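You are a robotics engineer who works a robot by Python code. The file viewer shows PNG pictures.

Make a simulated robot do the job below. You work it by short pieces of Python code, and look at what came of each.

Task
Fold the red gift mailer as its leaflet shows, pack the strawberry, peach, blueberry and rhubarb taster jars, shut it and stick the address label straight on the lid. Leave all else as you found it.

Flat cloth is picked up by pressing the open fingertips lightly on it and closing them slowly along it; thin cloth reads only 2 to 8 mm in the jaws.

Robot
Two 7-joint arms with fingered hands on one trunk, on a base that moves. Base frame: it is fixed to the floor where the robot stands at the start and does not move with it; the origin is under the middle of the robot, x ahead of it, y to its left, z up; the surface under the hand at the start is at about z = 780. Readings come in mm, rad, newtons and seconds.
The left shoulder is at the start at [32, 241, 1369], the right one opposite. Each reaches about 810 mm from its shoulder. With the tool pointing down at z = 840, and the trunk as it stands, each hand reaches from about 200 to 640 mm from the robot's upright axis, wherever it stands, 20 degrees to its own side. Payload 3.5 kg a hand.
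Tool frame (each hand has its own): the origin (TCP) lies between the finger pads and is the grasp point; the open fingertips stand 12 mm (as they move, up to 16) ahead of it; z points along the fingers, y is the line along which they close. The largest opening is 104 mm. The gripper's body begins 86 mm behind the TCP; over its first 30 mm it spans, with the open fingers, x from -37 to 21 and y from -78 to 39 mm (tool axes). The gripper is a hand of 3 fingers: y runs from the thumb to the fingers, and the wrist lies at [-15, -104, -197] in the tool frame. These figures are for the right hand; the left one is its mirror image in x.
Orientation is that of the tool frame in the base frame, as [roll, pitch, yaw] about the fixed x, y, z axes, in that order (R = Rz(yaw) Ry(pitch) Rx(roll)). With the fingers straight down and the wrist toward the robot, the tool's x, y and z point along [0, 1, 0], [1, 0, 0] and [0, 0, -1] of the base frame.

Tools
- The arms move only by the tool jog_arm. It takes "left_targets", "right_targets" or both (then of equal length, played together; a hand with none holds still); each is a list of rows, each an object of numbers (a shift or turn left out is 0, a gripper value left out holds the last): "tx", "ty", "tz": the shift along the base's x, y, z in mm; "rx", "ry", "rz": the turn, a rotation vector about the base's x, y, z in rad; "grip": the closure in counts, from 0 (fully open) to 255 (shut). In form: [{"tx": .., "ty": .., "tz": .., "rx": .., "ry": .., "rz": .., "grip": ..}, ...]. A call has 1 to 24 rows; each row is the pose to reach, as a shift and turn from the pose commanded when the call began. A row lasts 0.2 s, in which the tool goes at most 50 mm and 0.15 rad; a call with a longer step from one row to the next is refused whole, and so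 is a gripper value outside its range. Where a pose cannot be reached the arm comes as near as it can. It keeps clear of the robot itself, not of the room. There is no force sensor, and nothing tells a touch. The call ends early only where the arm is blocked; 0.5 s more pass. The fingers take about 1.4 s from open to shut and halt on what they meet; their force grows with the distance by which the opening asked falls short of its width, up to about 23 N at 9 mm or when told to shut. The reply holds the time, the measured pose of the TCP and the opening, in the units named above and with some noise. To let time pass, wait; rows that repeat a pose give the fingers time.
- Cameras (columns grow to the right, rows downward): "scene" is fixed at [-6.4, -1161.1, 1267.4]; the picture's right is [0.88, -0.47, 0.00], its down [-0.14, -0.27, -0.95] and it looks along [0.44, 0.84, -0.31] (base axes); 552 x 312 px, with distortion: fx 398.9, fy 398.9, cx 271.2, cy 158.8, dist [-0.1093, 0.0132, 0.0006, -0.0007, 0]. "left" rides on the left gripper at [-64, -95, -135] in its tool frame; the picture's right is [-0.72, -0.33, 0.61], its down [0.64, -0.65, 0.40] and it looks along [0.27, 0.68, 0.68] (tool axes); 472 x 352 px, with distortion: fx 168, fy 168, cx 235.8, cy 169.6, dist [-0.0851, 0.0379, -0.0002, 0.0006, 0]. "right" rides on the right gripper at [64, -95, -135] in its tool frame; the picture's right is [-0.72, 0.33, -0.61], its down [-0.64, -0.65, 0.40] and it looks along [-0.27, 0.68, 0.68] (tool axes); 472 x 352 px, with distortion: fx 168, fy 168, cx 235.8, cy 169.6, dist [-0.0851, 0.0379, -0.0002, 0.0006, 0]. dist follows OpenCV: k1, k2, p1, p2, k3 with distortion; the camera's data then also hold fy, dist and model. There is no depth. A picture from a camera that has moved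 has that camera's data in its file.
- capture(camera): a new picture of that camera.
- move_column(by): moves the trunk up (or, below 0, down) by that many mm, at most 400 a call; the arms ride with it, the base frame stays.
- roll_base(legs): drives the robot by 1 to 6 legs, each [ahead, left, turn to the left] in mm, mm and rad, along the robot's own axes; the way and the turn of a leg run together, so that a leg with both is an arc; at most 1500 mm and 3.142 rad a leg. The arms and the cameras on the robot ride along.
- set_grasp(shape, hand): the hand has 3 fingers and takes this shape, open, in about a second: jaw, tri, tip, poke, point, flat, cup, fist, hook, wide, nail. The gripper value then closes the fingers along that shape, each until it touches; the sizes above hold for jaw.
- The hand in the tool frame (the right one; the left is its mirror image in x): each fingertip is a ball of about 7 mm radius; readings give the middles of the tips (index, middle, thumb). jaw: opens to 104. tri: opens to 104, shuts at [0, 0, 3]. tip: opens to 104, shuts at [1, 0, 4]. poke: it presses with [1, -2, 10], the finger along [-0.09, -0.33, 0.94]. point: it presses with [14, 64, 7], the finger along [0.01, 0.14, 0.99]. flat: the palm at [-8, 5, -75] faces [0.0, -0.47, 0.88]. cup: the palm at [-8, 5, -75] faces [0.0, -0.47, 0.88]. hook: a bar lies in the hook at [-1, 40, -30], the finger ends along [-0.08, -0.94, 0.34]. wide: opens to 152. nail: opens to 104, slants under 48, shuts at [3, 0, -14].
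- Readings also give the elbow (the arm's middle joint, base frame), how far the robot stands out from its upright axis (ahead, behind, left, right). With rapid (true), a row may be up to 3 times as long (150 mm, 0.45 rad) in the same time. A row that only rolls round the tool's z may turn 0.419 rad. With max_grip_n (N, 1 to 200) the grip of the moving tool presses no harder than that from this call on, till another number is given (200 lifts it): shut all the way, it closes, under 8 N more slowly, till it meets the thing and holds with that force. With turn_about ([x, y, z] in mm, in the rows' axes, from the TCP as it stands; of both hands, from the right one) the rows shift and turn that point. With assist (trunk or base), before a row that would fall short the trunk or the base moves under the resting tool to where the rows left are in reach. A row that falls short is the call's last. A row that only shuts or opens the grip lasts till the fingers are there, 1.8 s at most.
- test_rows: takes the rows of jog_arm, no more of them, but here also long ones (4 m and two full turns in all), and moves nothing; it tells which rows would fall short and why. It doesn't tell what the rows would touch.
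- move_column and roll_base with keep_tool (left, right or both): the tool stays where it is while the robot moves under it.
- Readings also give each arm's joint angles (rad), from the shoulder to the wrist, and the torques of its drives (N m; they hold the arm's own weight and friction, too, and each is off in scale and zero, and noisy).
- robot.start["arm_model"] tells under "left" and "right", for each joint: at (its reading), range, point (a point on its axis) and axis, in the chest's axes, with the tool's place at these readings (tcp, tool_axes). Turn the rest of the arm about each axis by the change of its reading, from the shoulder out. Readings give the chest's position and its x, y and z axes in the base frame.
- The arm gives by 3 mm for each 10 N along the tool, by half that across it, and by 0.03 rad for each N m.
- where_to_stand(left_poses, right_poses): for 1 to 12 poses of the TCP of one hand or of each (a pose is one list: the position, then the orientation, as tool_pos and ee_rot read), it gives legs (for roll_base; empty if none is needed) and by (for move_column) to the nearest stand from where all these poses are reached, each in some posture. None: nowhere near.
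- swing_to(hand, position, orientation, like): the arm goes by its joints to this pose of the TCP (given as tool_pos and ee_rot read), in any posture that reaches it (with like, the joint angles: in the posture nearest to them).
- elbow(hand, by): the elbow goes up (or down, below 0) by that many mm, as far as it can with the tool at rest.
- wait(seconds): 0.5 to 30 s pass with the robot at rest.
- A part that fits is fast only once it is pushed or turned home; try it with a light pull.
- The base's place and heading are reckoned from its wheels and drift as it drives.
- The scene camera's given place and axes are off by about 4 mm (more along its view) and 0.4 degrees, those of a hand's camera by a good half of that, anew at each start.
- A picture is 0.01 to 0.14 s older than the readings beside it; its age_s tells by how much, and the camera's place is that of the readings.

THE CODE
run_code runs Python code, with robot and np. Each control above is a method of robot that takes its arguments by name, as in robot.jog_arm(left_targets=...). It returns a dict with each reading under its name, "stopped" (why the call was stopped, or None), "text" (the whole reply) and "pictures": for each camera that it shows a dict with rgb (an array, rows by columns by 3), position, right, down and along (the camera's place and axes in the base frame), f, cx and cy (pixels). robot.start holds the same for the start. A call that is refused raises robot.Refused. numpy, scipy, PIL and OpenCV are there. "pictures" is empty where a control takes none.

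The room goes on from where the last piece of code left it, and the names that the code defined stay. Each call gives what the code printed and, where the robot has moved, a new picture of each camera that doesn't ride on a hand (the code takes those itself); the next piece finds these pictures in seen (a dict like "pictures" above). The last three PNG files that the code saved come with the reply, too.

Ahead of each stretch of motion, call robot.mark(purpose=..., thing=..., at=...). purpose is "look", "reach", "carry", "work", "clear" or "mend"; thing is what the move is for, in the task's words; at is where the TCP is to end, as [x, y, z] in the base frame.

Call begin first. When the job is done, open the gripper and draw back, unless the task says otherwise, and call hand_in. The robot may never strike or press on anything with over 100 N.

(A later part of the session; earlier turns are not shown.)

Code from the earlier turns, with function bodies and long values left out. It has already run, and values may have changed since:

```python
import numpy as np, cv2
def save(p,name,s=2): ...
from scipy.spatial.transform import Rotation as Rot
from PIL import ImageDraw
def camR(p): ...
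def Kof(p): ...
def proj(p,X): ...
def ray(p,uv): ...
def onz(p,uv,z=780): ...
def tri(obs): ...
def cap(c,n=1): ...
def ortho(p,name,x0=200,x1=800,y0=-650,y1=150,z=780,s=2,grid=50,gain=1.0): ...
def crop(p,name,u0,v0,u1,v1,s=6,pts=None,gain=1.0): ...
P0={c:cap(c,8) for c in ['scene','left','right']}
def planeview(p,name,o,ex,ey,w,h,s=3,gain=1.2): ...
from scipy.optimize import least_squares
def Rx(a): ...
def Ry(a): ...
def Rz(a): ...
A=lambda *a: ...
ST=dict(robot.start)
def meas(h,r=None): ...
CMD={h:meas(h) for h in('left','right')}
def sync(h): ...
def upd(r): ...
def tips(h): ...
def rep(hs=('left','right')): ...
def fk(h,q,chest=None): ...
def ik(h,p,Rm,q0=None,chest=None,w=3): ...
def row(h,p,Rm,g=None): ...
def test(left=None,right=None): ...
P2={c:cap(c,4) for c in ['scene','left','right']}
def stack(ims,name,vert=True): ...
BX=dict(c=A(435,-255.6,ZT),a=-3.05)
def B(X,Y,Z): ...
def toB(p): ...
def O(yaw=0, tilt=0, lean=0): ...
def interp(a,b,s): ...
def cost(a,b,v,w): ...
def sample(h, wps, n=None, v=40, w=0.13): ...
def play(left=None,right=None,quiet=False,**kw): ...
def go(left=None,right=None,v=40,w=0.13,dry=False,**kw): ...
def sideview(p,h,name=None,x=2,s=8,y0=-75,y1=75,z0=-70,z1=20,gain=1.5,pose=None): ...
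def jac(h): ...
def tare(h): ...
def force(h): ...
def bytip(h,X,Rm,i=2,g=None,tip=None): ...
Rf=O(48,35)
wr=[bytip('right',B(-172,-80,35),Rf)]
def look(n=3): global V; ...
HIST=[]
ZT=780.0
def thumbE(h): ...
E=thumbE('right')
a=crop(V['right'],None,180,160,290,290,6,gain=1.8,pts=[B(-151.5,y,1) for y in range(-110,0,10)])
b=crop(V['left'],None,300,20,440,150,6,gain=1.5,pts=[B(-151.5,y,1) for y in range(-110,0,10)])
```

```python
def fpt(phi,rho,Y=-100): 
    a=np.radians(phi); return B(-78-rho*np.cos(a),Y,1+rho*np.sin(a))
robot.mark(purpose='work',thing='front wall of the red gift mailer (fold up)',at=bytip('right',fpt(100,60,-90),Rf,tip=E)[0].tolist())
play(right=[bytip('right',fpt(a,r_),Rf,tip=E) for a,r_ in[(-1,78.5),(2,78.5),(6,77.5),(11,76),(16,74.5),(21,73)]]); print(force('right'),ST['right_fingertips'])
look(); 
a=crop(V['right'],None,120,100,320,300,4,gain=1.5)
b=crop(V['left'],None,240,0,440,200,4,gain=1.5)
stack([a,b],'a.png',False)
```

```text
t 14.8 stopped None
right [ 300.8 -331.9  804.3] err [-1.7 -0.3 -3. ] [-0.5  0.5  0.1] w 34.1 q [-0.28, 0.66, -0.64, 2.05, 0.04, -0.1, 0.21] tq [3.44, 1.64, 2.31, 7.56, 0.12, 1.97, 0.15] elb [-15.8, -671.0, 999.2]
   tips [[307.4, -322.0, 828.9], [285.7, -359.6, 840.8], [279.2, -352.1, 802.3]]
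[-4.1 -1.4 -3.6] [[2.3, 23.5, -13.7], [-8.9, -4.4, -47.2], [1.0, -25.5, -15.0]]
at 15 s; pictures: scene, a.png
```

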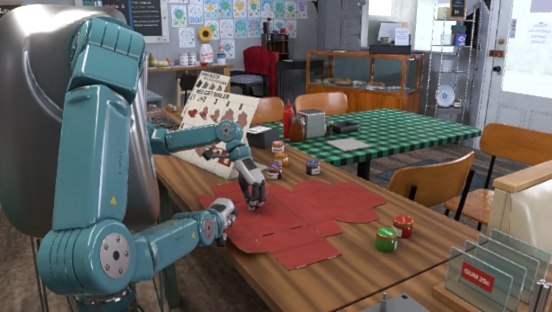

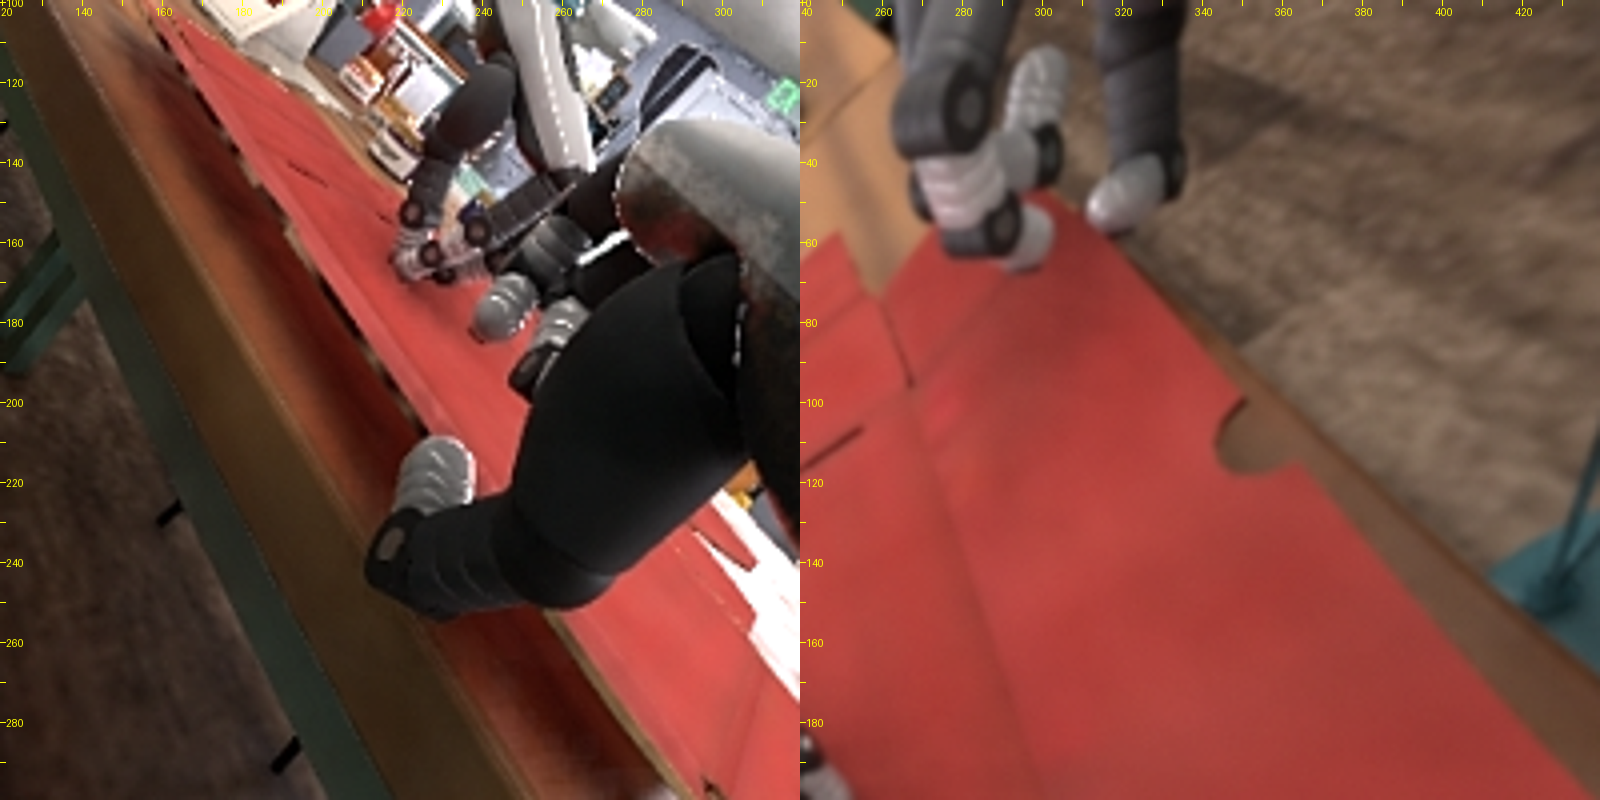

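```python
def T4(Rm=np.eye(3),t=(0,0,0)):
    T=np.eye(4);T[:3,:3]=Rm;T[:3,3]=t;return T
DEF=dict(x=0,y=0,z=0,yaw=0,roll=0,pitch=0,F=0,Bk=0,lid=0,tuck=0,FL=0,FR=0,BL=0,BR=0,DL=0,DR=0,SL=0,SR=0,IL=0,IR=0)
def model(**kw):
    s=dict(DEF);s.update(kw); M={}
    T0=T4(Rz(BX['a']),BX['c'])@T4(Rz(s['yaw'])@Ry(s['pitch'])@Rx(s['roll']),(s['x'],s['y'],s['z']+1))
    def add(n,T,pts): M[n]=(T,(np.c_[np.array(pts,float),np.zeros(len(pts)),np.ones(len(pts))]@T.T)[:,:3])
    add('base',T0,[(-78,-116),(78,-116),(78,116),(-78,116)])
    TF=T0@T4(Ry(s['F']),(-78,0,0)); add('F',TF,[(0,-113),(-73.5,-113),(-73.5,-11),(-63,0),(-73.5,11),(-73.5,113),(0,113)])
    TB=T0@T4(Ry(-s['Bk']),(78,0,0)); add('Bk',TB,[(0,-113),(73,-113),(73,113),(0,113)])
    TL=TB@T4(Ry(-s['lid']),(73,0,0)); add('lid',TL,[(0,-106),(147,-106),(147,106),(0,106)])
    TT=TL@T4(Ry(-s['tuck']),(147,0,0)); add('tuck',TT,[(0,-100),(58,-99),(71,-86),(71,86),(58,99),(0,100)])
    for n,g in(('L',1),('R',-1)):
        add('F'+n,TF@T4(Rx(g*s['F'+n]),(0,g*113,0)),[(-2,0),(-71,0),(-69,g*48),(-58,g*73),(-4,g*73)])
        add('B'+n,TB@T4(Rx(g*s['B'+n]),(0,g*113,0)),[(2,0),(71,0),(69,g*48),(58,g*73),(4,g*73)])
        add('D'+n,TL@T4(Rx(g*s['D'+n]),(0,g*106,0)),[(3,0),(25,g*34),(63,g*63),(119,g*64),(142,0)])
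        TS=T0@T4(Rx(g*s['S'+n]),(0,g*116,0)); add('S'+n,TS,[(-77,0),(77,0),(77,g*75),(-77,g*75)])
        TP=TS@T4(Rx(g*s['I'+n]/2),(0,g*75,0)); TI=TP@T4(Rx(g*s['I'+n]/2),(0,g*6,0)); add('I'+n,TI,[(-72,0),(72,0),(71,g*74),(-71,g*74)])
        for k in(1,-1): add('slot'+n+str(k),T0,[(k*25,g*109.7),(k*56,g*109.7)])
    return M
def over(p,M,box=None,s=3,gain=1.3,only=None,pts=None):
    h,w=p['rgb'].shape[:2]; u0,v0,u1,v1=box or (0,0,w,h)
    im=crop(p,None,u0,v0,u1,v1,s,gain=gain,pts=pts); D=ImageDraw.Draw(im)
    for n,(T,X) in (M or {}).items():
        if only and n not in only: continue
        for a,b in zip(X,np.roll(X,-1,0)):
            k=max(2,int(np.linalg.norm(b-a)/6)); q=proj(p,a+(b-a)*np.linspace(0,1,k+1)[:,None])
            for x,y in q:
                if x>-999:
                    x=(x-u0+.5)*s;y=(y-v0+.5)*s; D.ellipse([x-.8,y-.8,x+.8,y+.8],fill=(0,255,255))
    return im
# refine the scene camera against the flat blank (slots, corners) and the hands' tips
S0=P0['scene']; M0=model()
over(S0,M0,(190,170,430,280),6).save('a.png')
over(P2['right'],M0,(0,20,260,352),3).save('b.png')
over(V['scene'],None,(190,170,430,280),6).save('c.png')
```

```text
at 15 s; pictures: a.png, b.png, c.png
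```

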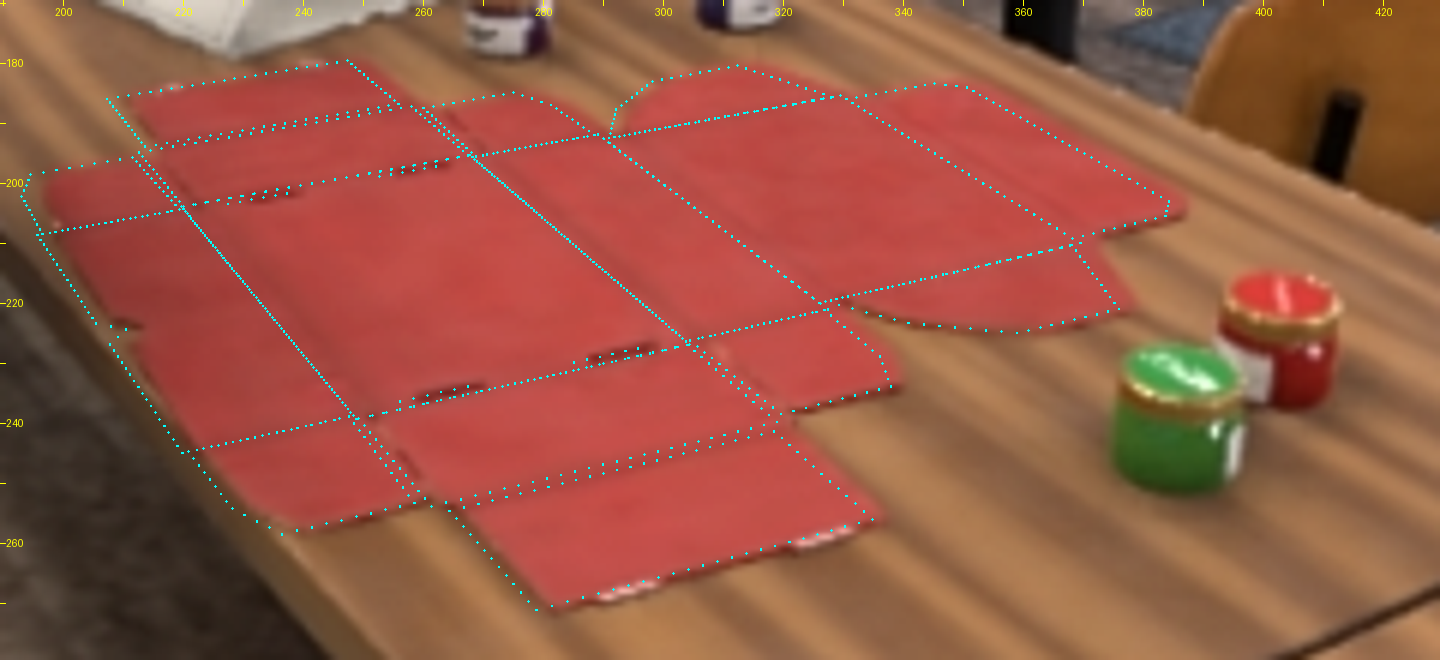

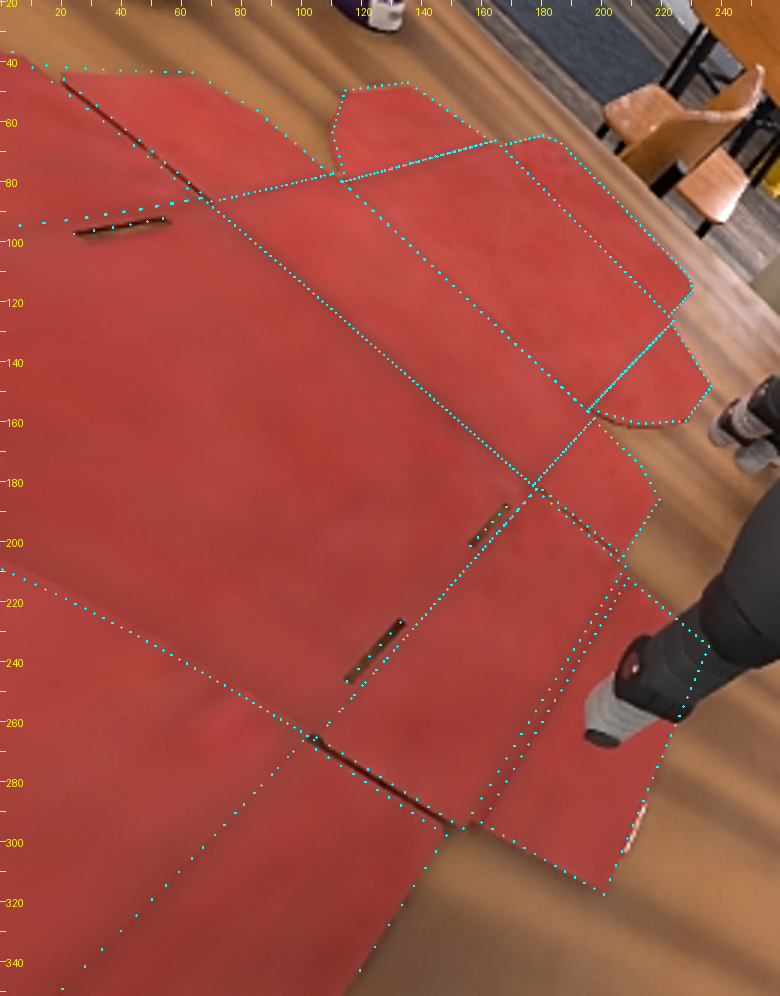

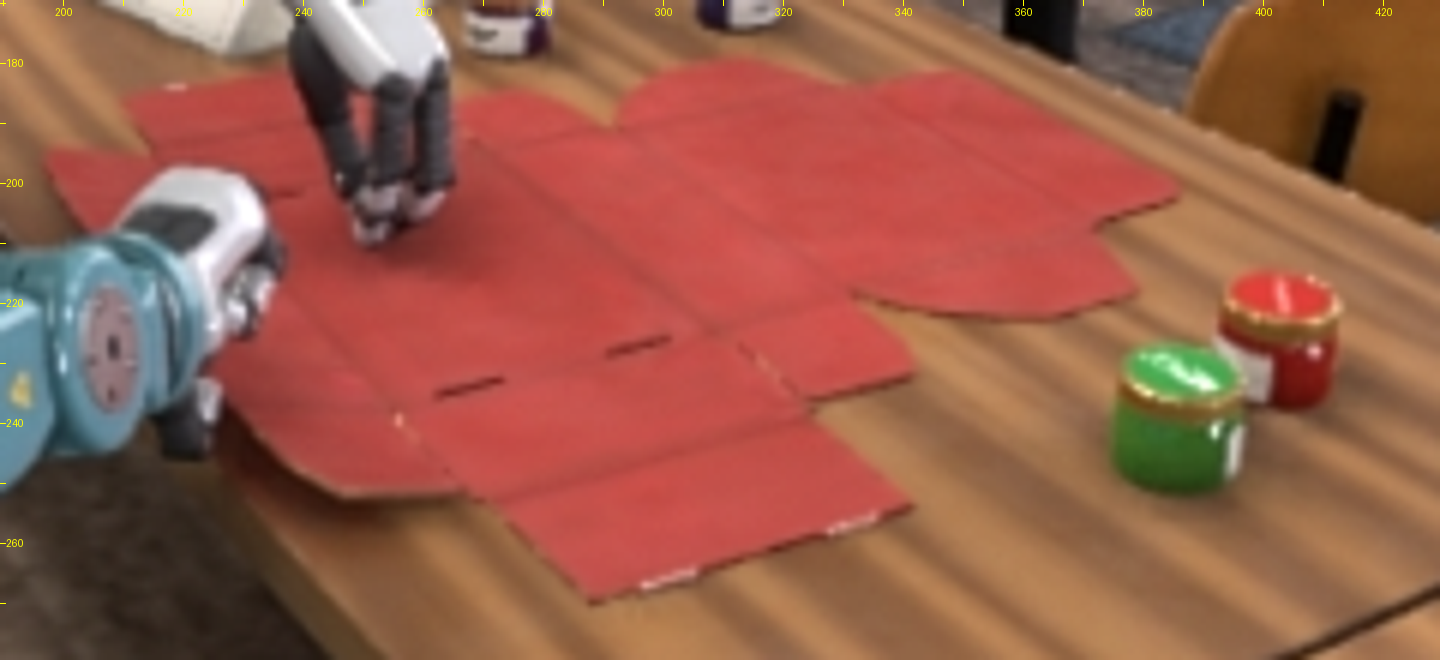

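```python
def adj(p,d):
    q=dict(p); Rm=Rot.from_rotvec(np.radians(d[3:])).as_matrix(); q['position']=p['position']+d[:3]
    for k in('right','down','along'): q[k]=Rm@p[k]
    return q
def cp_(x,y,u0=190,v0=170,s=6): return A(x/s-.5+u0,y/s-.5+v0)
cor=[((-71,-271),(556,607)),((71,-271),(884,516)),((-40.5,-109.7),(450,392)),((40.5,-109.7),(621,352)),((-40.5,109.7),(274,195)),((40.5,109.7),(422,168)),((-71,271),(127,97)),((71,271),(368,62)),((270,-170),(1141,305)),((298,-103),(1099,237))]
Xs=np.array([B(*c[0],2) for c in cor]);Us=np.array([cp_(*c[1]) for c in cor])
s=least_squares(lambda d:np.r_[(proj(adj(S0,d),Xs)-Us).ravel()/.4,d[:3]/5,d[3:]/.4],np.zeros(6)); DS=s.x; print(np.round(DS,2).tolist(),s.fun[:20].round(1))
_cap=cap
def cap(c,n=1):
    p=_cap(c,n); return adj(p,DS) if c=='scene' else p
V['scene']=adj(V['scene'],DS)
def fit(obs,free,base=None,verbose=True):
    # obs: (picture, panel, (a,b) local, (u,v))
    base=dict(base or {})
    def f(x):
        M=model(**{**base,**dict(zip(free,x))}); o=[]
        for p,n,ab,uv in obs: o+=list(proj(p,(M[n][0]@A(ab[0],ab[1],ab[2] if len(ab)>2 else 0,1))[:3])-uv)
        return np.r_[o,1e-3*(x-x0)]
    x0=np.array([base.get(k,0.) for k in free],float)
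    s=least_squares(f,x0,diff_step=None,x_scale=1.0); out={**base,**{k:round(float(v),1) for k,v in zip(free,s.x)}}
    if verbose: print(out,'res',s.fun[:-len(free)].round(1))
    return out
p=V['scene']
st=fit([(p,'base',(-71,-271,1),cp_(591,602)),(p,'base',(71,-271,1),cp_(916,506)),(p,'base',(-40.5,-109.7,1),cp_(470,387)),(p,'base',(40.5,-109.7,1),cp_(637,346)),(p,'base',(-71,271,1),cp_(120,100)),(p,'base',(270,-170,1),cp_(1141,291)),(p,'FR',(-58,-73,1),cp_(345,490)),(p,'FL',(-58,73,1),cp_(47,148))],['x','y','yaw','F'])
M=model(**st)
stack([over(p,M,(190,170,430,280),5),over(V['left'],M,(200,0,472,352),2)],'a.png',False)
```

```text
[3.51, -1.04, -1.67, 0.18, 0.24, 0.52] [-1.6 -0.1  2.4  0.   0.3 -0.5  1.   0.2  0.5  0.6  1.5  0.5 -0.7  0.1 -1.1 -1.3 -1.1  0.3 -1.3  0.2]
{'x': 4.4, 'y': -0.1, 'yaw': 2.2, 'F': 17.0} res [ 0.3 -0.3  0.4 -0.4  0.2  0.2  0.4  0.2 -0.7  0.1  0.2  0.1 -1.3 -0.   0.3 -0.4]
at 15 s; pictures: a.png
```

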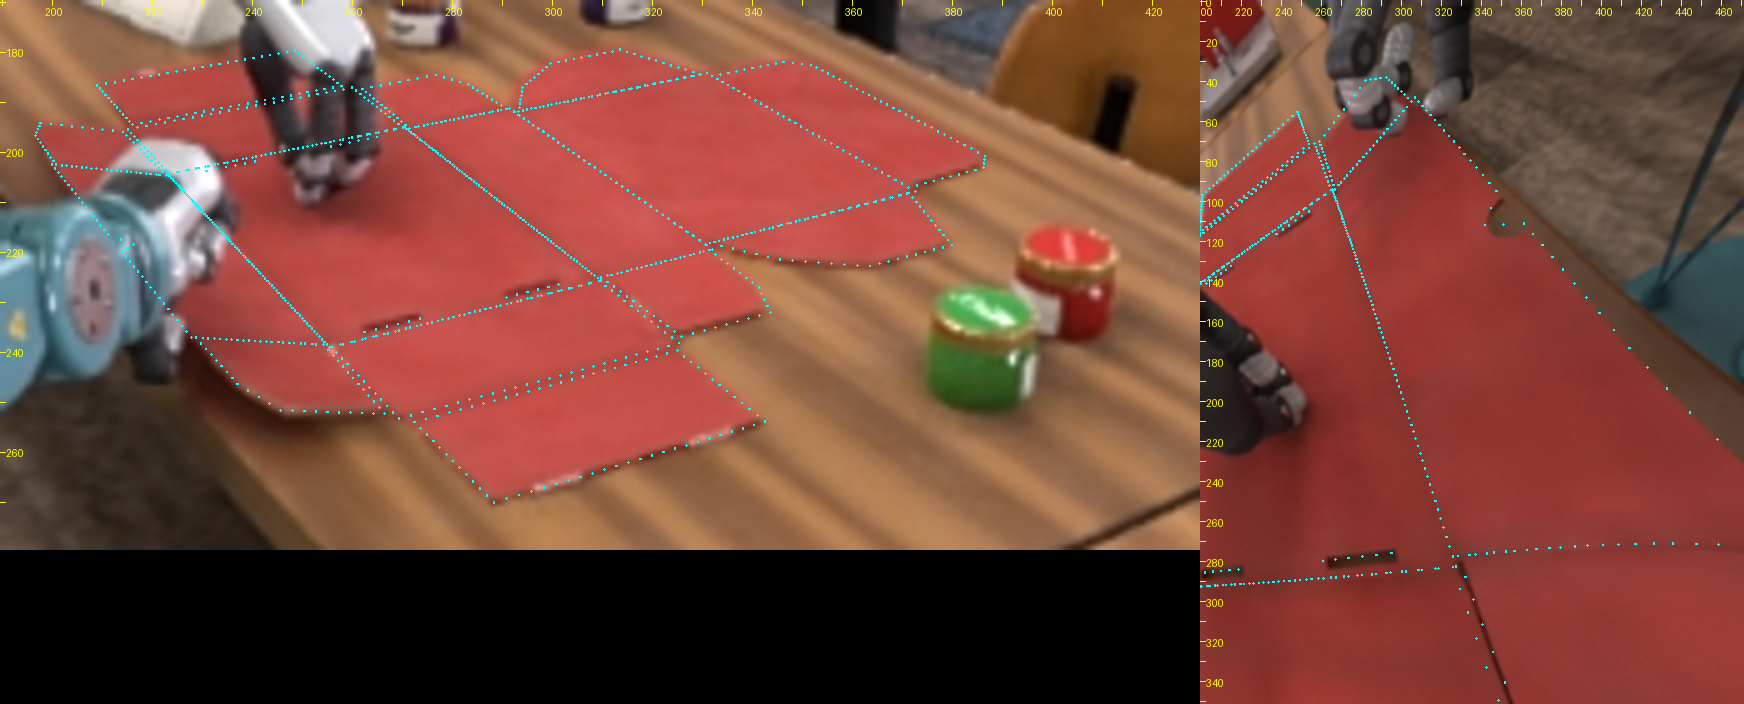

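```python
def rebase(st):
    BX['c']=BX['c']+Rz(BX['a'])@Rz(st.get('yaw',0))@A(st.get('x',0),st.get('y',0),0); BX['a']+=st.get('yaw',0)
    for k in('x','y','yaw'): st[k]=0
    print(BX); return st
st=rebase(st)
e0=toB(CMD['right'][0]+CMD['right'][1]@E); print('cmd E',e0,'meas',toB(meas('right')[0]+meas('right')[1]@thumbE('right')))
C=lambda th: A(-78-73.5*np.cos(np.radians(th)),0,1+73.5*np.sin(np.radians(th)))
path=[B(*(e0+C(th)-C(17)+A(dx,0,0))) for th,dx in[(24,1),(31,2),(38,3.5)]]
print([ (np.degrees(np.arctan2(toB(q)[2]-1,-78-toB(q)[0])).round(),np.hypot(toB(q)[2]-1,-78-toB(q)[0]).round()) for q in path])
path+=[fpt(44,69,-98),fpt(51,64,-95),fpt(60,61,-90),fpt(70,60,-85),fpt(80,60,-80)]
play(right=[bytip('right',q,Rf,tip=E) for q in path]); print(force('right'),ST['right_fingertips'])
look()
M=model(F=88)
stack([over(V['scene'],M,(190,150,430,280),4),over(V['left'],M,(150,0,472,352),2)],'a.png',False)
```

```text
{'c': array([ 439.4, -255.8,  780. ]), 'a': -0.8499999999999996}
cmd E [-154.3  -94.2   27.2] meas [-156.3  -96.2   23. ]
[(np.float64(26.0), np.float64(80.0)), (np.float64(32.0), np.float64(79.0)), (np.float64(40.0), np.float64(78.0))]
t 16.8 stopped None
right [ 367.8 -320.   837.9] err [-0.8 -1.6 -2.3] [-0.4  0.3 -0. ] w 32.9 q [-0.02, 0.67, -0.72, 2.06, 0.15, -0.26, 0.25] tq [5.46, 1.29, 3.12, 6.19, 0.01, 1.35, 0.15] elb [50.7, -670.5, 985.6]
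   tips [[374.4, -310.1, 862.5], [352.6, -347.7, 874.3], [347.1, -337.5, 836.6]]
[-10.3  -4.3  -0.2] [[2.3, 23.5, -13.7], [-8.9, -4.4, -47.2], [2.2, -23.0, -14.2]]
at 17 s; pictures: scene, a.png
```

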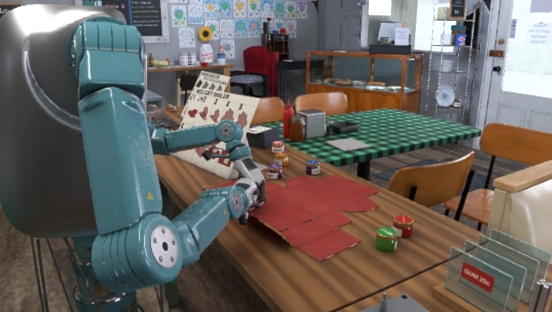

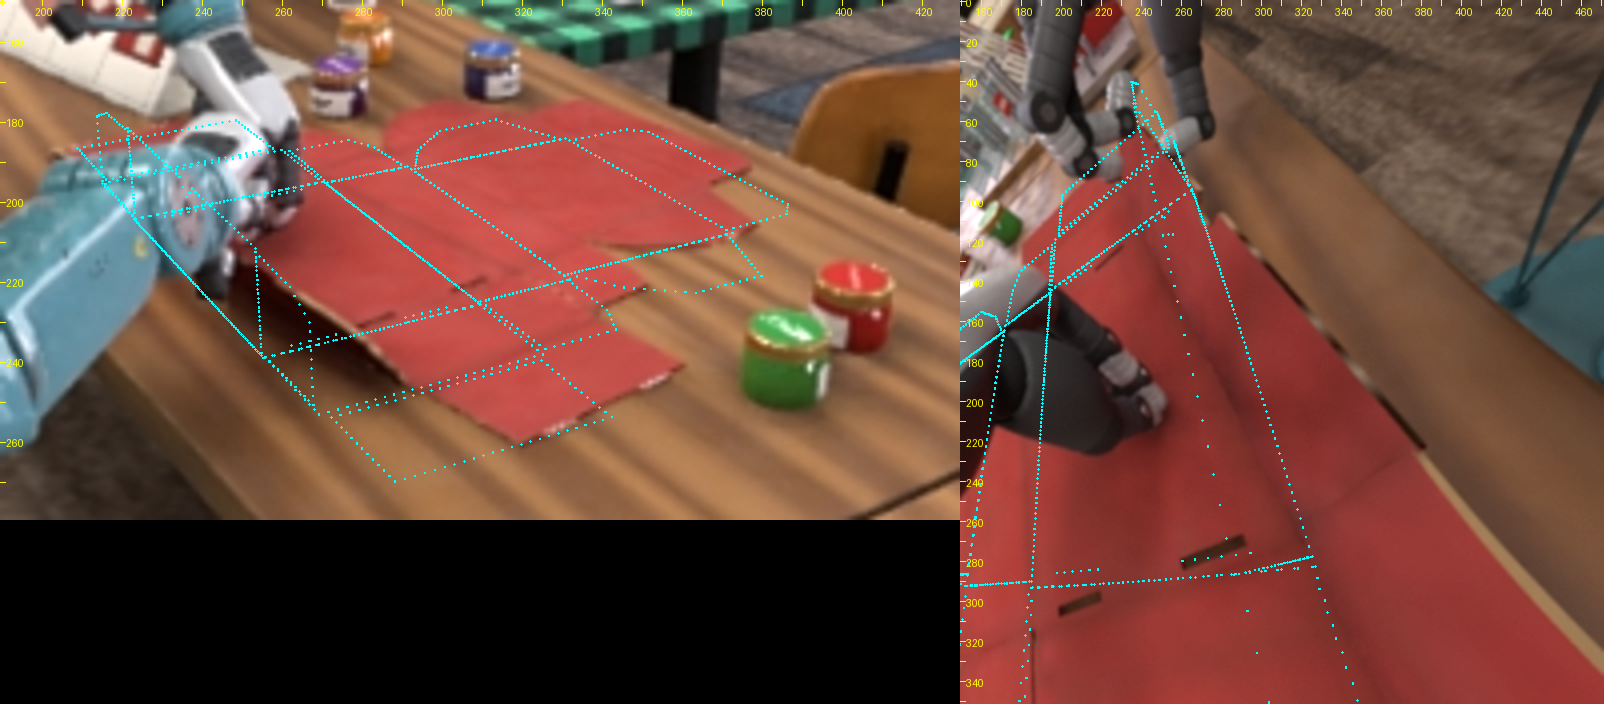

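```python
crop(V['scene'],'a.png',190,160,430,270,6,gain=1.3)
a=crop(V['left'],None,170,20,330,180,5,gain=1.5); b=crop(V['right'],None,130,110,290,270,5,gain=1.5); stack([a,b],'b.png',False)
```

```text
at 17 s; pictures: a.png, b.png
```

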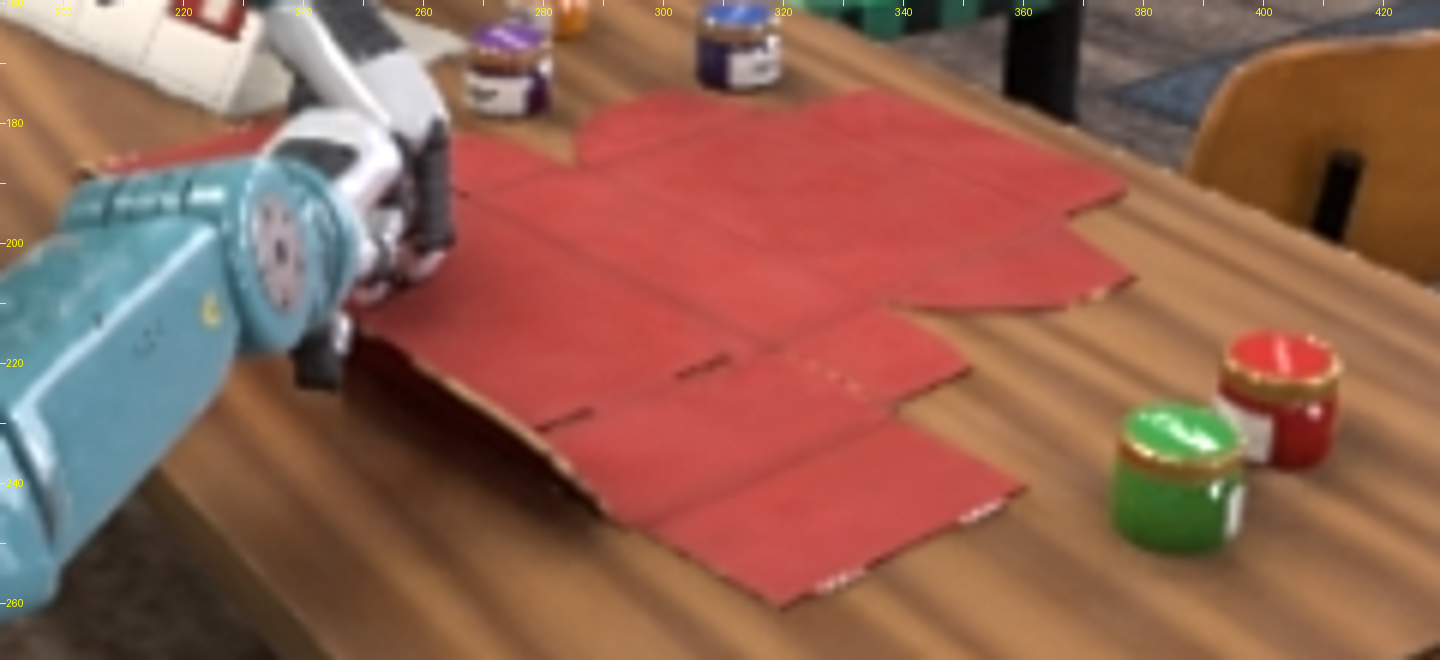

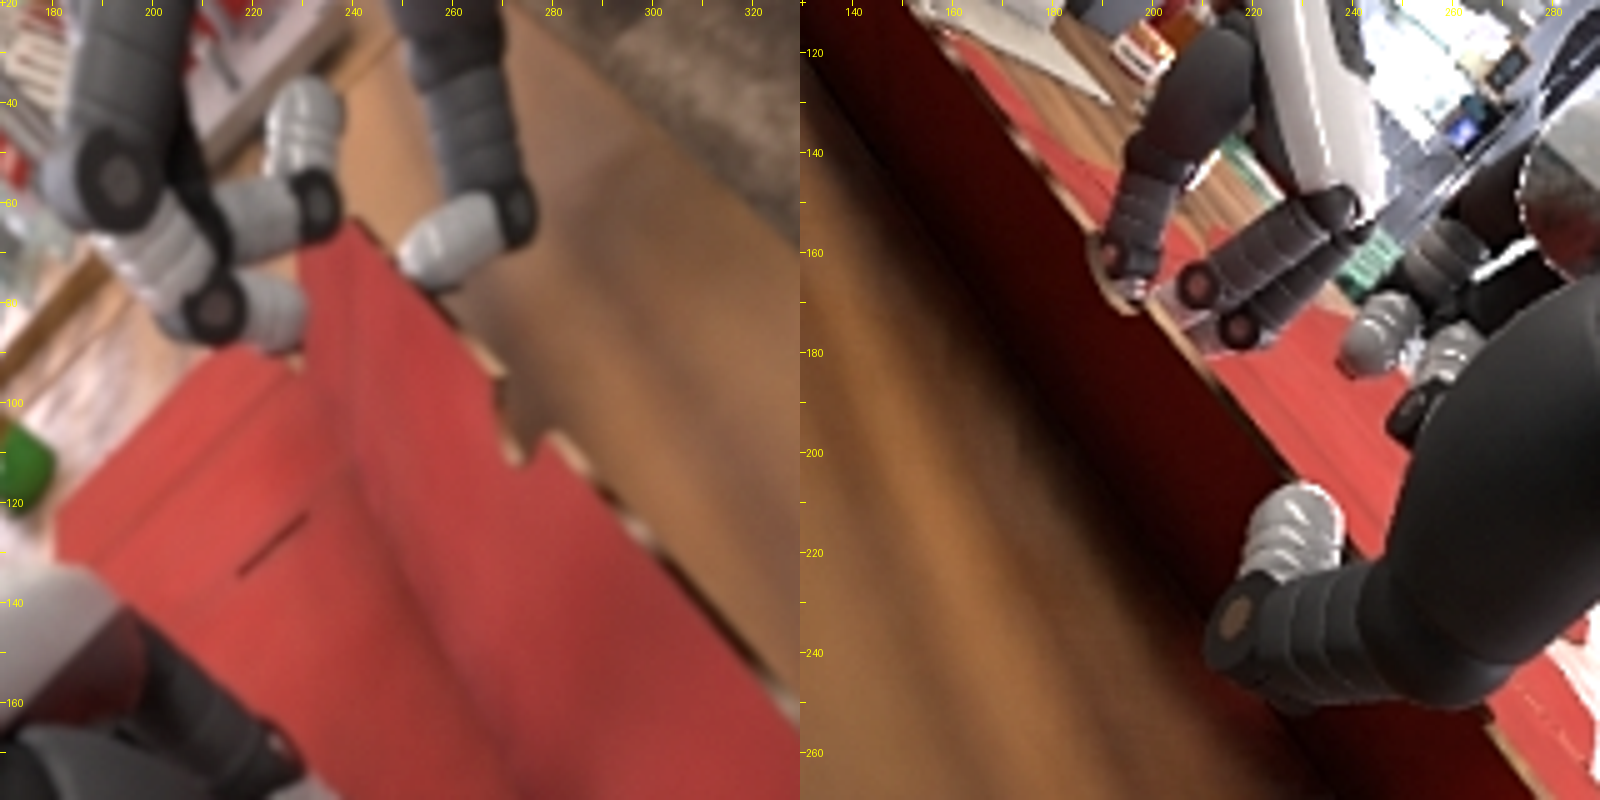

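```python
p=V['scene']; c6=lambda x,y:cp_(x,y,190,160,6); cl=lambda x,y:cp_(x,y,170,20,5)
st=fit([(p,'base',(-71,-271,1),c6(780,606)),(p,'base',(71,-271,1),c6(1028,487)),(p,'base',(-40.5,-109.7,1),c6(565,419)),(p,'base',(40.5,-109.7,1),c6(704,367)),(p,'base',(-71,271,1),c6(78,170)),(p,'base',(270,-170,1),c6(1136,274)),(V['left'],'F',(-73.5,11,1),cl(545,438)),(V['left'],'F',(-73.5,-11,1),cl(494,378)),(V['left'],'base',(-40.5,-109.7,1),cl(273,545))],['x','y','yaw','F'],dict(F=50,yaw=12))
st=rebase(st)
print('E',toB(meas('right')[0]+meas('right')[1]@thumbE('right')),'cmdE',toB(CMD['right'][0]+CMD['right'][1]@E),'edge',C(st['F']),'left',toB(meas('left')[0]))
M=model(**st)
over(V['scene'],M,(190,150,430,280),5).save('a.png')
```

```text
{'F': 50.7, 'yaw': 10.9, 'x': 25.4, 'y': 10.5} res [-1.  -0.5 -0.2 -0.4 -0.1  0.   0.1 -0.1 -0.1  0.5  0.1  0.5 -0.1 -0.2  0.  -0.2 -1.4  0. ]
{'c': array([ 462.6, -241. ,  780. ]), 'a': 10.05}
E [-127.7  -72.9   57.3] cmdE [-127.4  -72.3   60.1] edge [-124.6    0.    57.9] left [-38.8  29.5  13.9]
at 17 s; pictures: a.png
```

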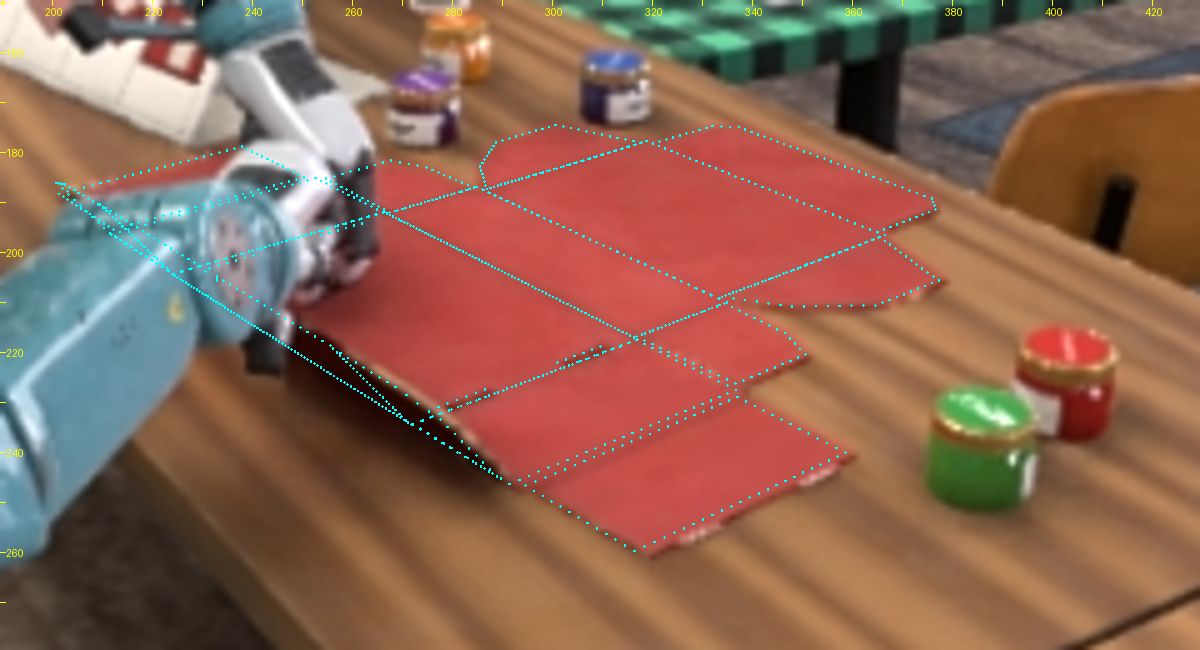

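```python
robot.mark(purpose='mend',thing='hold on the base panel of the red gift mailer',at=B(25,10,7).tolist())
Rh=O(-80)
go(right=[bytip('right',fpt(42,84,-68),Rf,tip=E),bytip('right',fpt(30,92,-55),Rf,tip=E)],v=15)
go(left=[(CMD['left'][0]+A(3,0,12),None),(B(25,10,22),Rh)],v=25); tare('left')
go(left=[(B(25,10,6.5),Rh)],v=8); print(force('left'),ST['left_fingertips'])
look()
stack([over(V['scene'],model(F=30),(190,150,430,280),4),over(V['left'],model(F=30),(150,0,472,352),2)],'a.png',False)
```

```text
t 17.9 stopped None
right [ 335.3 -305.5  826.1] err [-0.4  1.1 -1. ] [-0.3  0.1  0. ] w 32.7 q [-0.14, 0.61, -0.7, 2.07, 0.07, -0.23, 0.22] tq [2.46, 2.37, 1.44, 5.53, 0.16, 0.79, 0.15] elb [15.9, -654.5, 982.3]
   tips [[341.8, -295.7, 850.7], [320.0, -333.3, 862.4], [314.7, -323.0, 824.7]]
t 19.6 stopped None
left [ 484.4 -226.5  802.1] err [-1.   0.3  0.1] [-0.2 -0.1  0. ] w 0.0 q [0.63, 0.2, -0.68, 1.38, 0.86, -1.16, -0.67] tq [9.89, -0.63, 2.99, 4.46, 0.34, 0.47, 0.0] elb [224.8, 26.4, 993.2]
   tips [[481.8, -230.7, 799.8], [493.3, -224.5, 799.4], [483.8, -222.7, 800.9]]
t 20.4 stopped None
left [ 485.9 -225.8  794.7] err [0.5 1.  8.2] [-0.4 -0.4  0. ] w 0.0 q [0.63, 0.2, -0.68, 1.35, 0.87, -1.14, -0.7] tq [4.02, -0.7, 0.02, 0.12, -0.65, 0.77, -0.19] elb [223.1, 23.8, 991.8]
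   tips [[483.3, -230.0, 792.4], [494.8, -223.9, 792.0], [485.3, -222.0, 793.5]]
[-5.5  6.8 19. ] [[-3.9, 3.0, 2.3], [9.0, 1.2, 2.7], [0.7, -3.8, 1.2]]
at 20 s; pictures: scene, a.png
```

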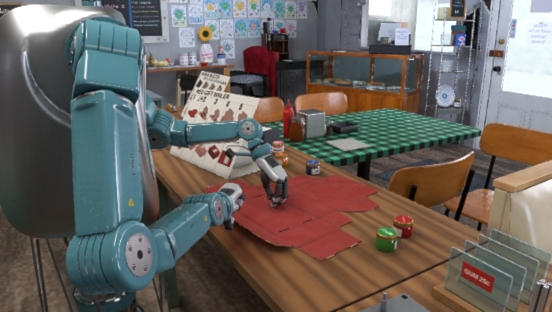

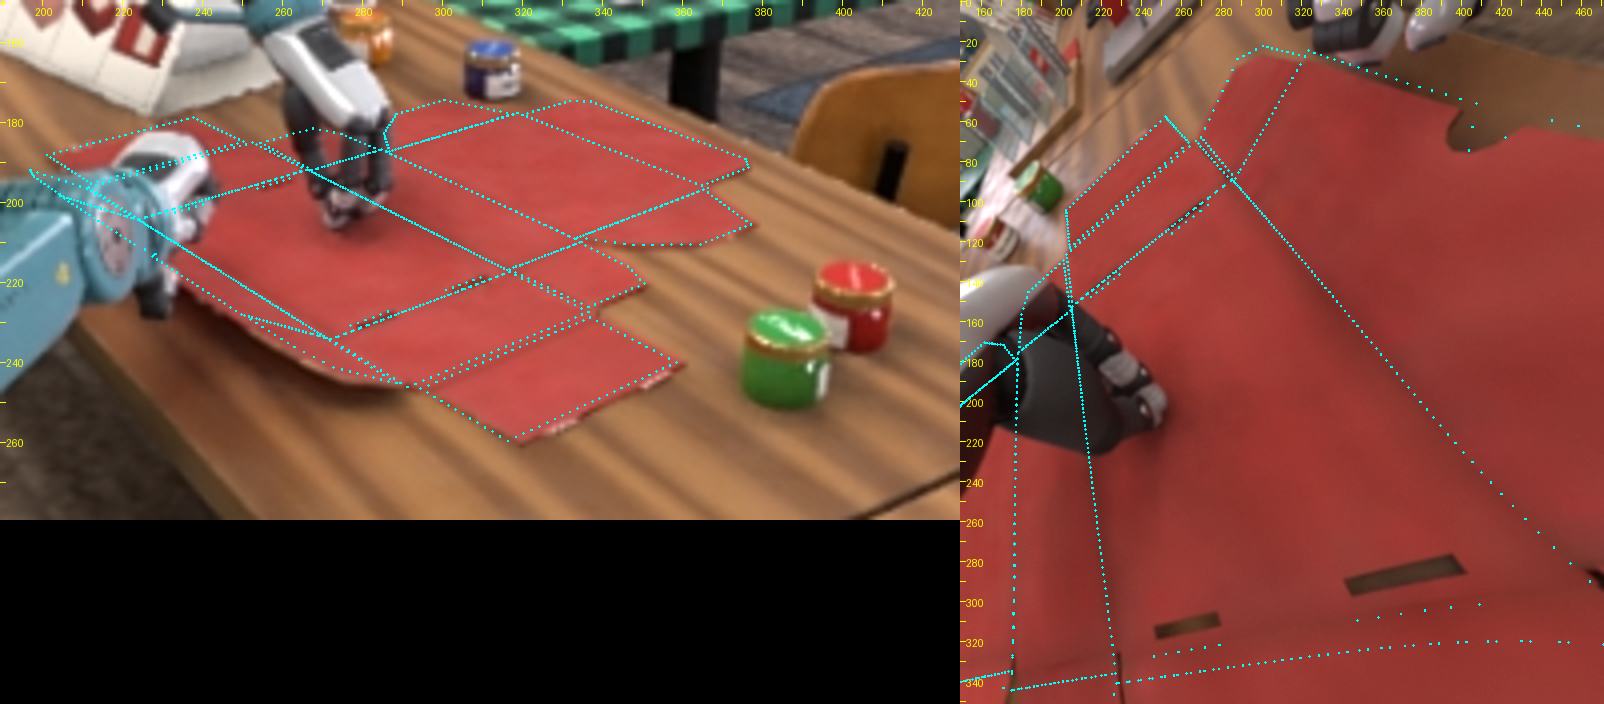

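```python
cl=lambda x,y:cp_(x-960,y,150,0,2); p=V['left']; s4=lambda x,y:cp_(x,y,190,150,4)
obs=[(p,'base',(-56,109.7,1),cl(1461,563)),(p,'base',(-25,109.7,1),cl(1347,589)),(p,'base',(25,109.7,1),cl(1220,619)),(p,'base',(56,109.7,1),cl(1155,634)),(p,'base',(-40.5,-109.7,1),cl(1196,207)),(p,'F',(-73.5,11,1),cl(1524,127)),(p,'F',(-73.5,-11,1),cl(1463,108))]
fit(obs,['x','y','yaw','F'],dict(F=25))
obs+=[(V['scene'],'base',(-71,-271,1),s4(520,444)),(V['scene'],'base',(71,-271,1),s4(685,364)),(V['scene'],'base',(270,-170,1),s4(758,223))]
st=fit(obs,['x','y','yaw','F'],dict(F=25))
a=ortho(V['left'],None,x0=300,x1=700,y0=-560,y1=-60,s=2,z=782,gain=1.4);b=ortho(V['scene'],None,x0=300,x1=860,y0=-560,y1=100,s=1.4,z=782,gain=1.4)
stack([a,b],'a.png',False)
```

```text
{'F': 21.3, 'x': -0.4, 'y': -7.7, 'yaw': 1.1} res [-0.9 -0.5  0.8 -1.  -1.5  0.3 -0.8  0.4 -6.2  3.4  2.2 -1.4  0.2  0. ]
{'F': 21.5, 'x': -0.4, 'y': -7.7, 'yaw': 1.0} res [-1.  -0.3  0.7 -0.9 -1.7  0.3 -0.9  0.3 -6.1  3.4  2.5 -1.6  0.4 -0.1  1.1 -0.1  1.1 -0.3 -0.4  0.1]
at 20 s; pictures: a.png
```

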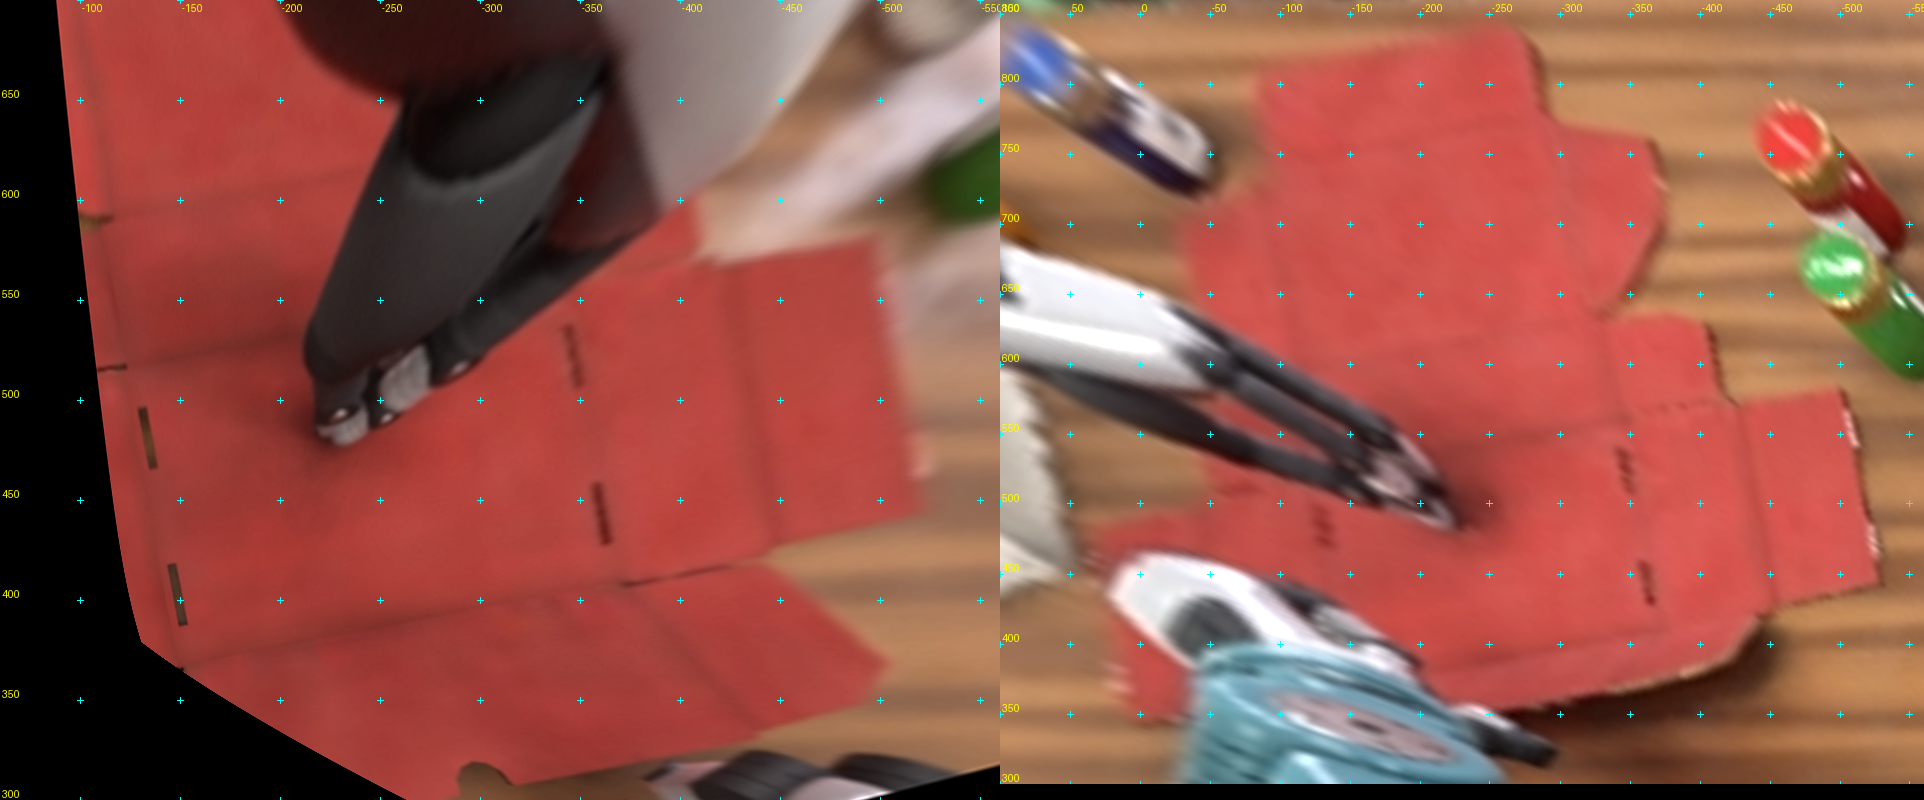

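```python
def rebase(st):
    BX['c']=BX['c']+Rz(BX['a'])@A(st.get('x',0),st.get('y',0),0); BX['a']+=st.get('yaw',0)
    for k in('x','y','yaw'): st[k]=0
    print(BX); return st
BX['c']=A(462.3,-247.5,780);BX['a']=10.9
Rf=O(34,28)
robot.mark(purpose='work',thing='front wall of the red gift mailer (fold up)',at=bytip('right',fpt(100,60,-38),Rf,tip=E)[0].tolist())
w=[B(-163,-45,28),B(-157,-40,14),B(-143,-38,14)]+[fpt(a,61,-38) for a in(18,28,40,52,64,76)]
go(right=[bytip('right',q,Rf,tip=E) for q in w],v=14); print(ST['right_fingertips'])
look()
M=model(F=84)
stack([over(V['scene'],M,(190,150,430,280),4),over(V['left'],M,(150,0,472,352),2)],'a.png',False)
```

```text
t 22.7 stopped None
right [ 397.  -286.7  836.8] err [-0.1 -0.3 -0.5] [-0.3  0.3  0.3] w 34.0 q [0.17, 0.55, -0.8, 2.01, 0.22, -0.52, 0.22] tq [7.11, -0.59, 4.07, 6.39, -0.27, 1.7, 0.1] elb [93.1, -640.0, 972.6]
   tips [[405.6, -274.8, 859.8], [385.1, -311.2, 876.6], [374.8, -306.8, 837.3]]
[[2.3, 23.5, -13.7], [-8.9, -4.4, -47.2], [1.6, -26.3, -14.3]]
at 23 s; pictures: scene, a.png
```

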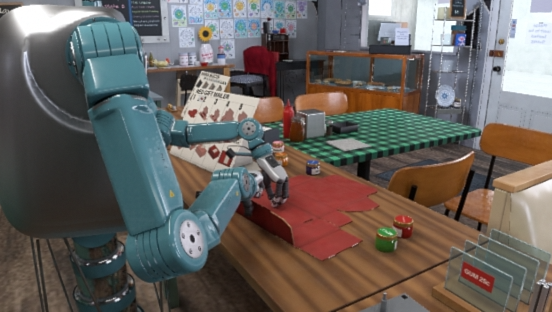

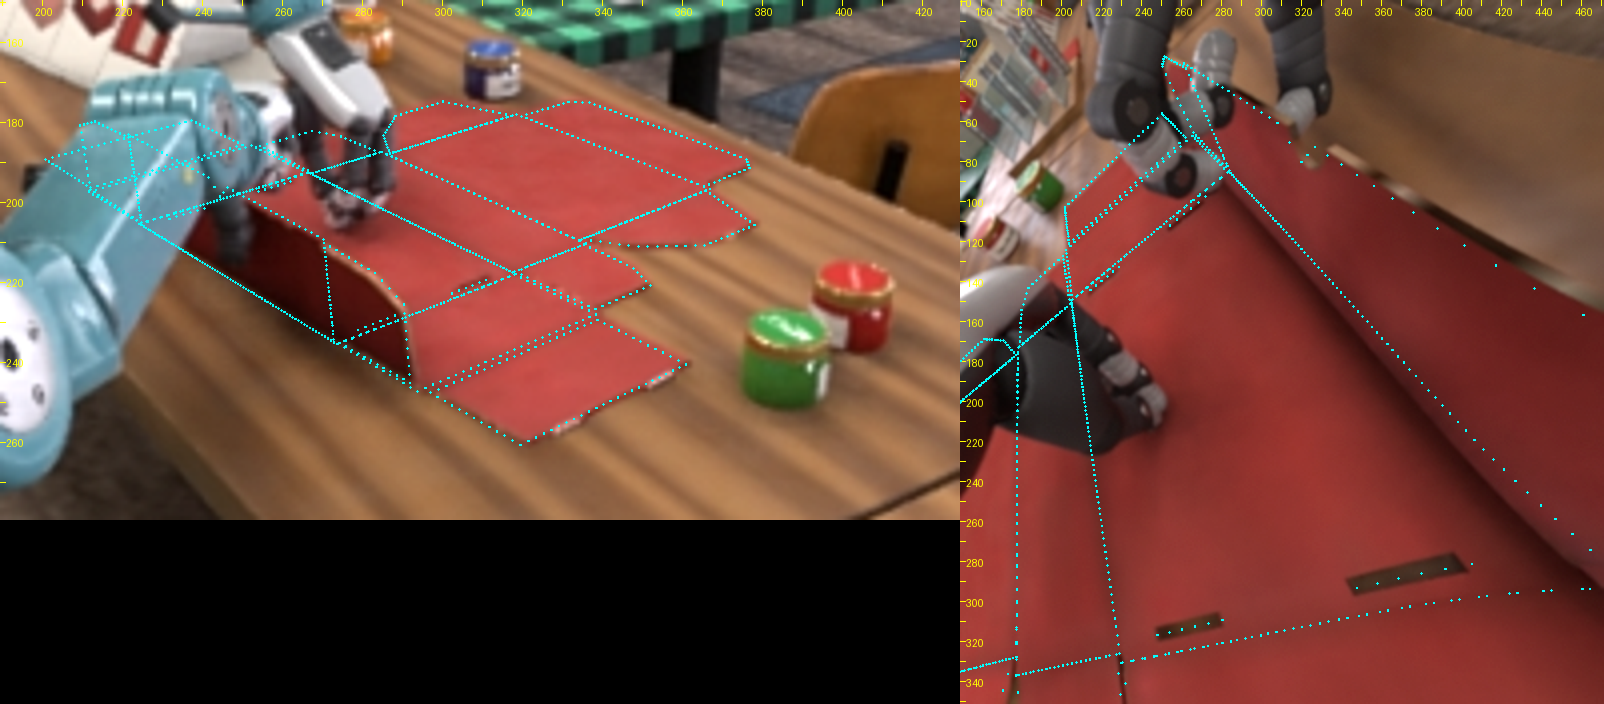

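```python
Rf2=O(38,36)
go(right=[bytip('right',fpt(a,61,-42),interp((A(0,0,0),Rf),(A(0,0,0),Rf2),s_)[1],tip=E) for a,s_ in((88,.4),(100,.8),(113,1))],v=14); print(ST['right_fingertips'])
Va=look()
M=model(F=116)
a=over(V['scene'],M,(210,170,330,260),6); b=over(V['left'],M,(150,0,472,352),2)
robot.mark(purpose='clear',thing='front wall of the red gift mailer',at=bytip('right',fpt(65,70,-50),Rf2,tip=E)[0].tolist())
go(right=[bytip('right',fpt(a,r_,-46),Rf2,tip=E) for a,r_ in((95,62),(80,64),(65,70))],v=20)
look()
M=model(F=86)
stack([a,b],'a.png',False)
stack([over(V['scene'],M,(210,170,330,260),6),over(V['left'],M,(150,0,472,352),2)],'b.png',False)
```

```text
t 23.9 stopped None
right [ 434.6 -281.3  838.7] err [-0.1  0.4  1. ] [-0.3  0.4 -0.1] w 33.1 q [0.32, 0.59, -0.91, 1.83, 0.37, -0.23, 0.17] tq [8.15, 1.55, 4.6, 4.7, -0.14, 1.06, 0.03] elb [134.0, -646.2, 983.7]
   tips [[440.3, -271.4, 863.5], [420.9, -310.5, 874.6], [416.4, -300.9, 839.5]]
[[2.3, 23.5, -13.7], [-8.9, -4.4, -47.2], [0.8, -21.3, -16.2]]
t 25.6 stopped None
right [ 384.  -294.   844.3] err [ 1.   1.7 -0.7] [-0.2  0.2 -0.1] w 32.8 q [0.12, 0.64, -0.81, 2.0, 0.28, -0.26, 0.17] tq [4.94, 1.71, 2.61, 5.02, 0.14, 0.95, 0.1] elb [83.2, -663.0, 986.5]
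   tips [[389.6, -284.1, 869.1], [370.2, -323.3, 880.1], [364.3, -314.0, 843.4]]
at 26 s; pictures: scene, a.png, b.png
```

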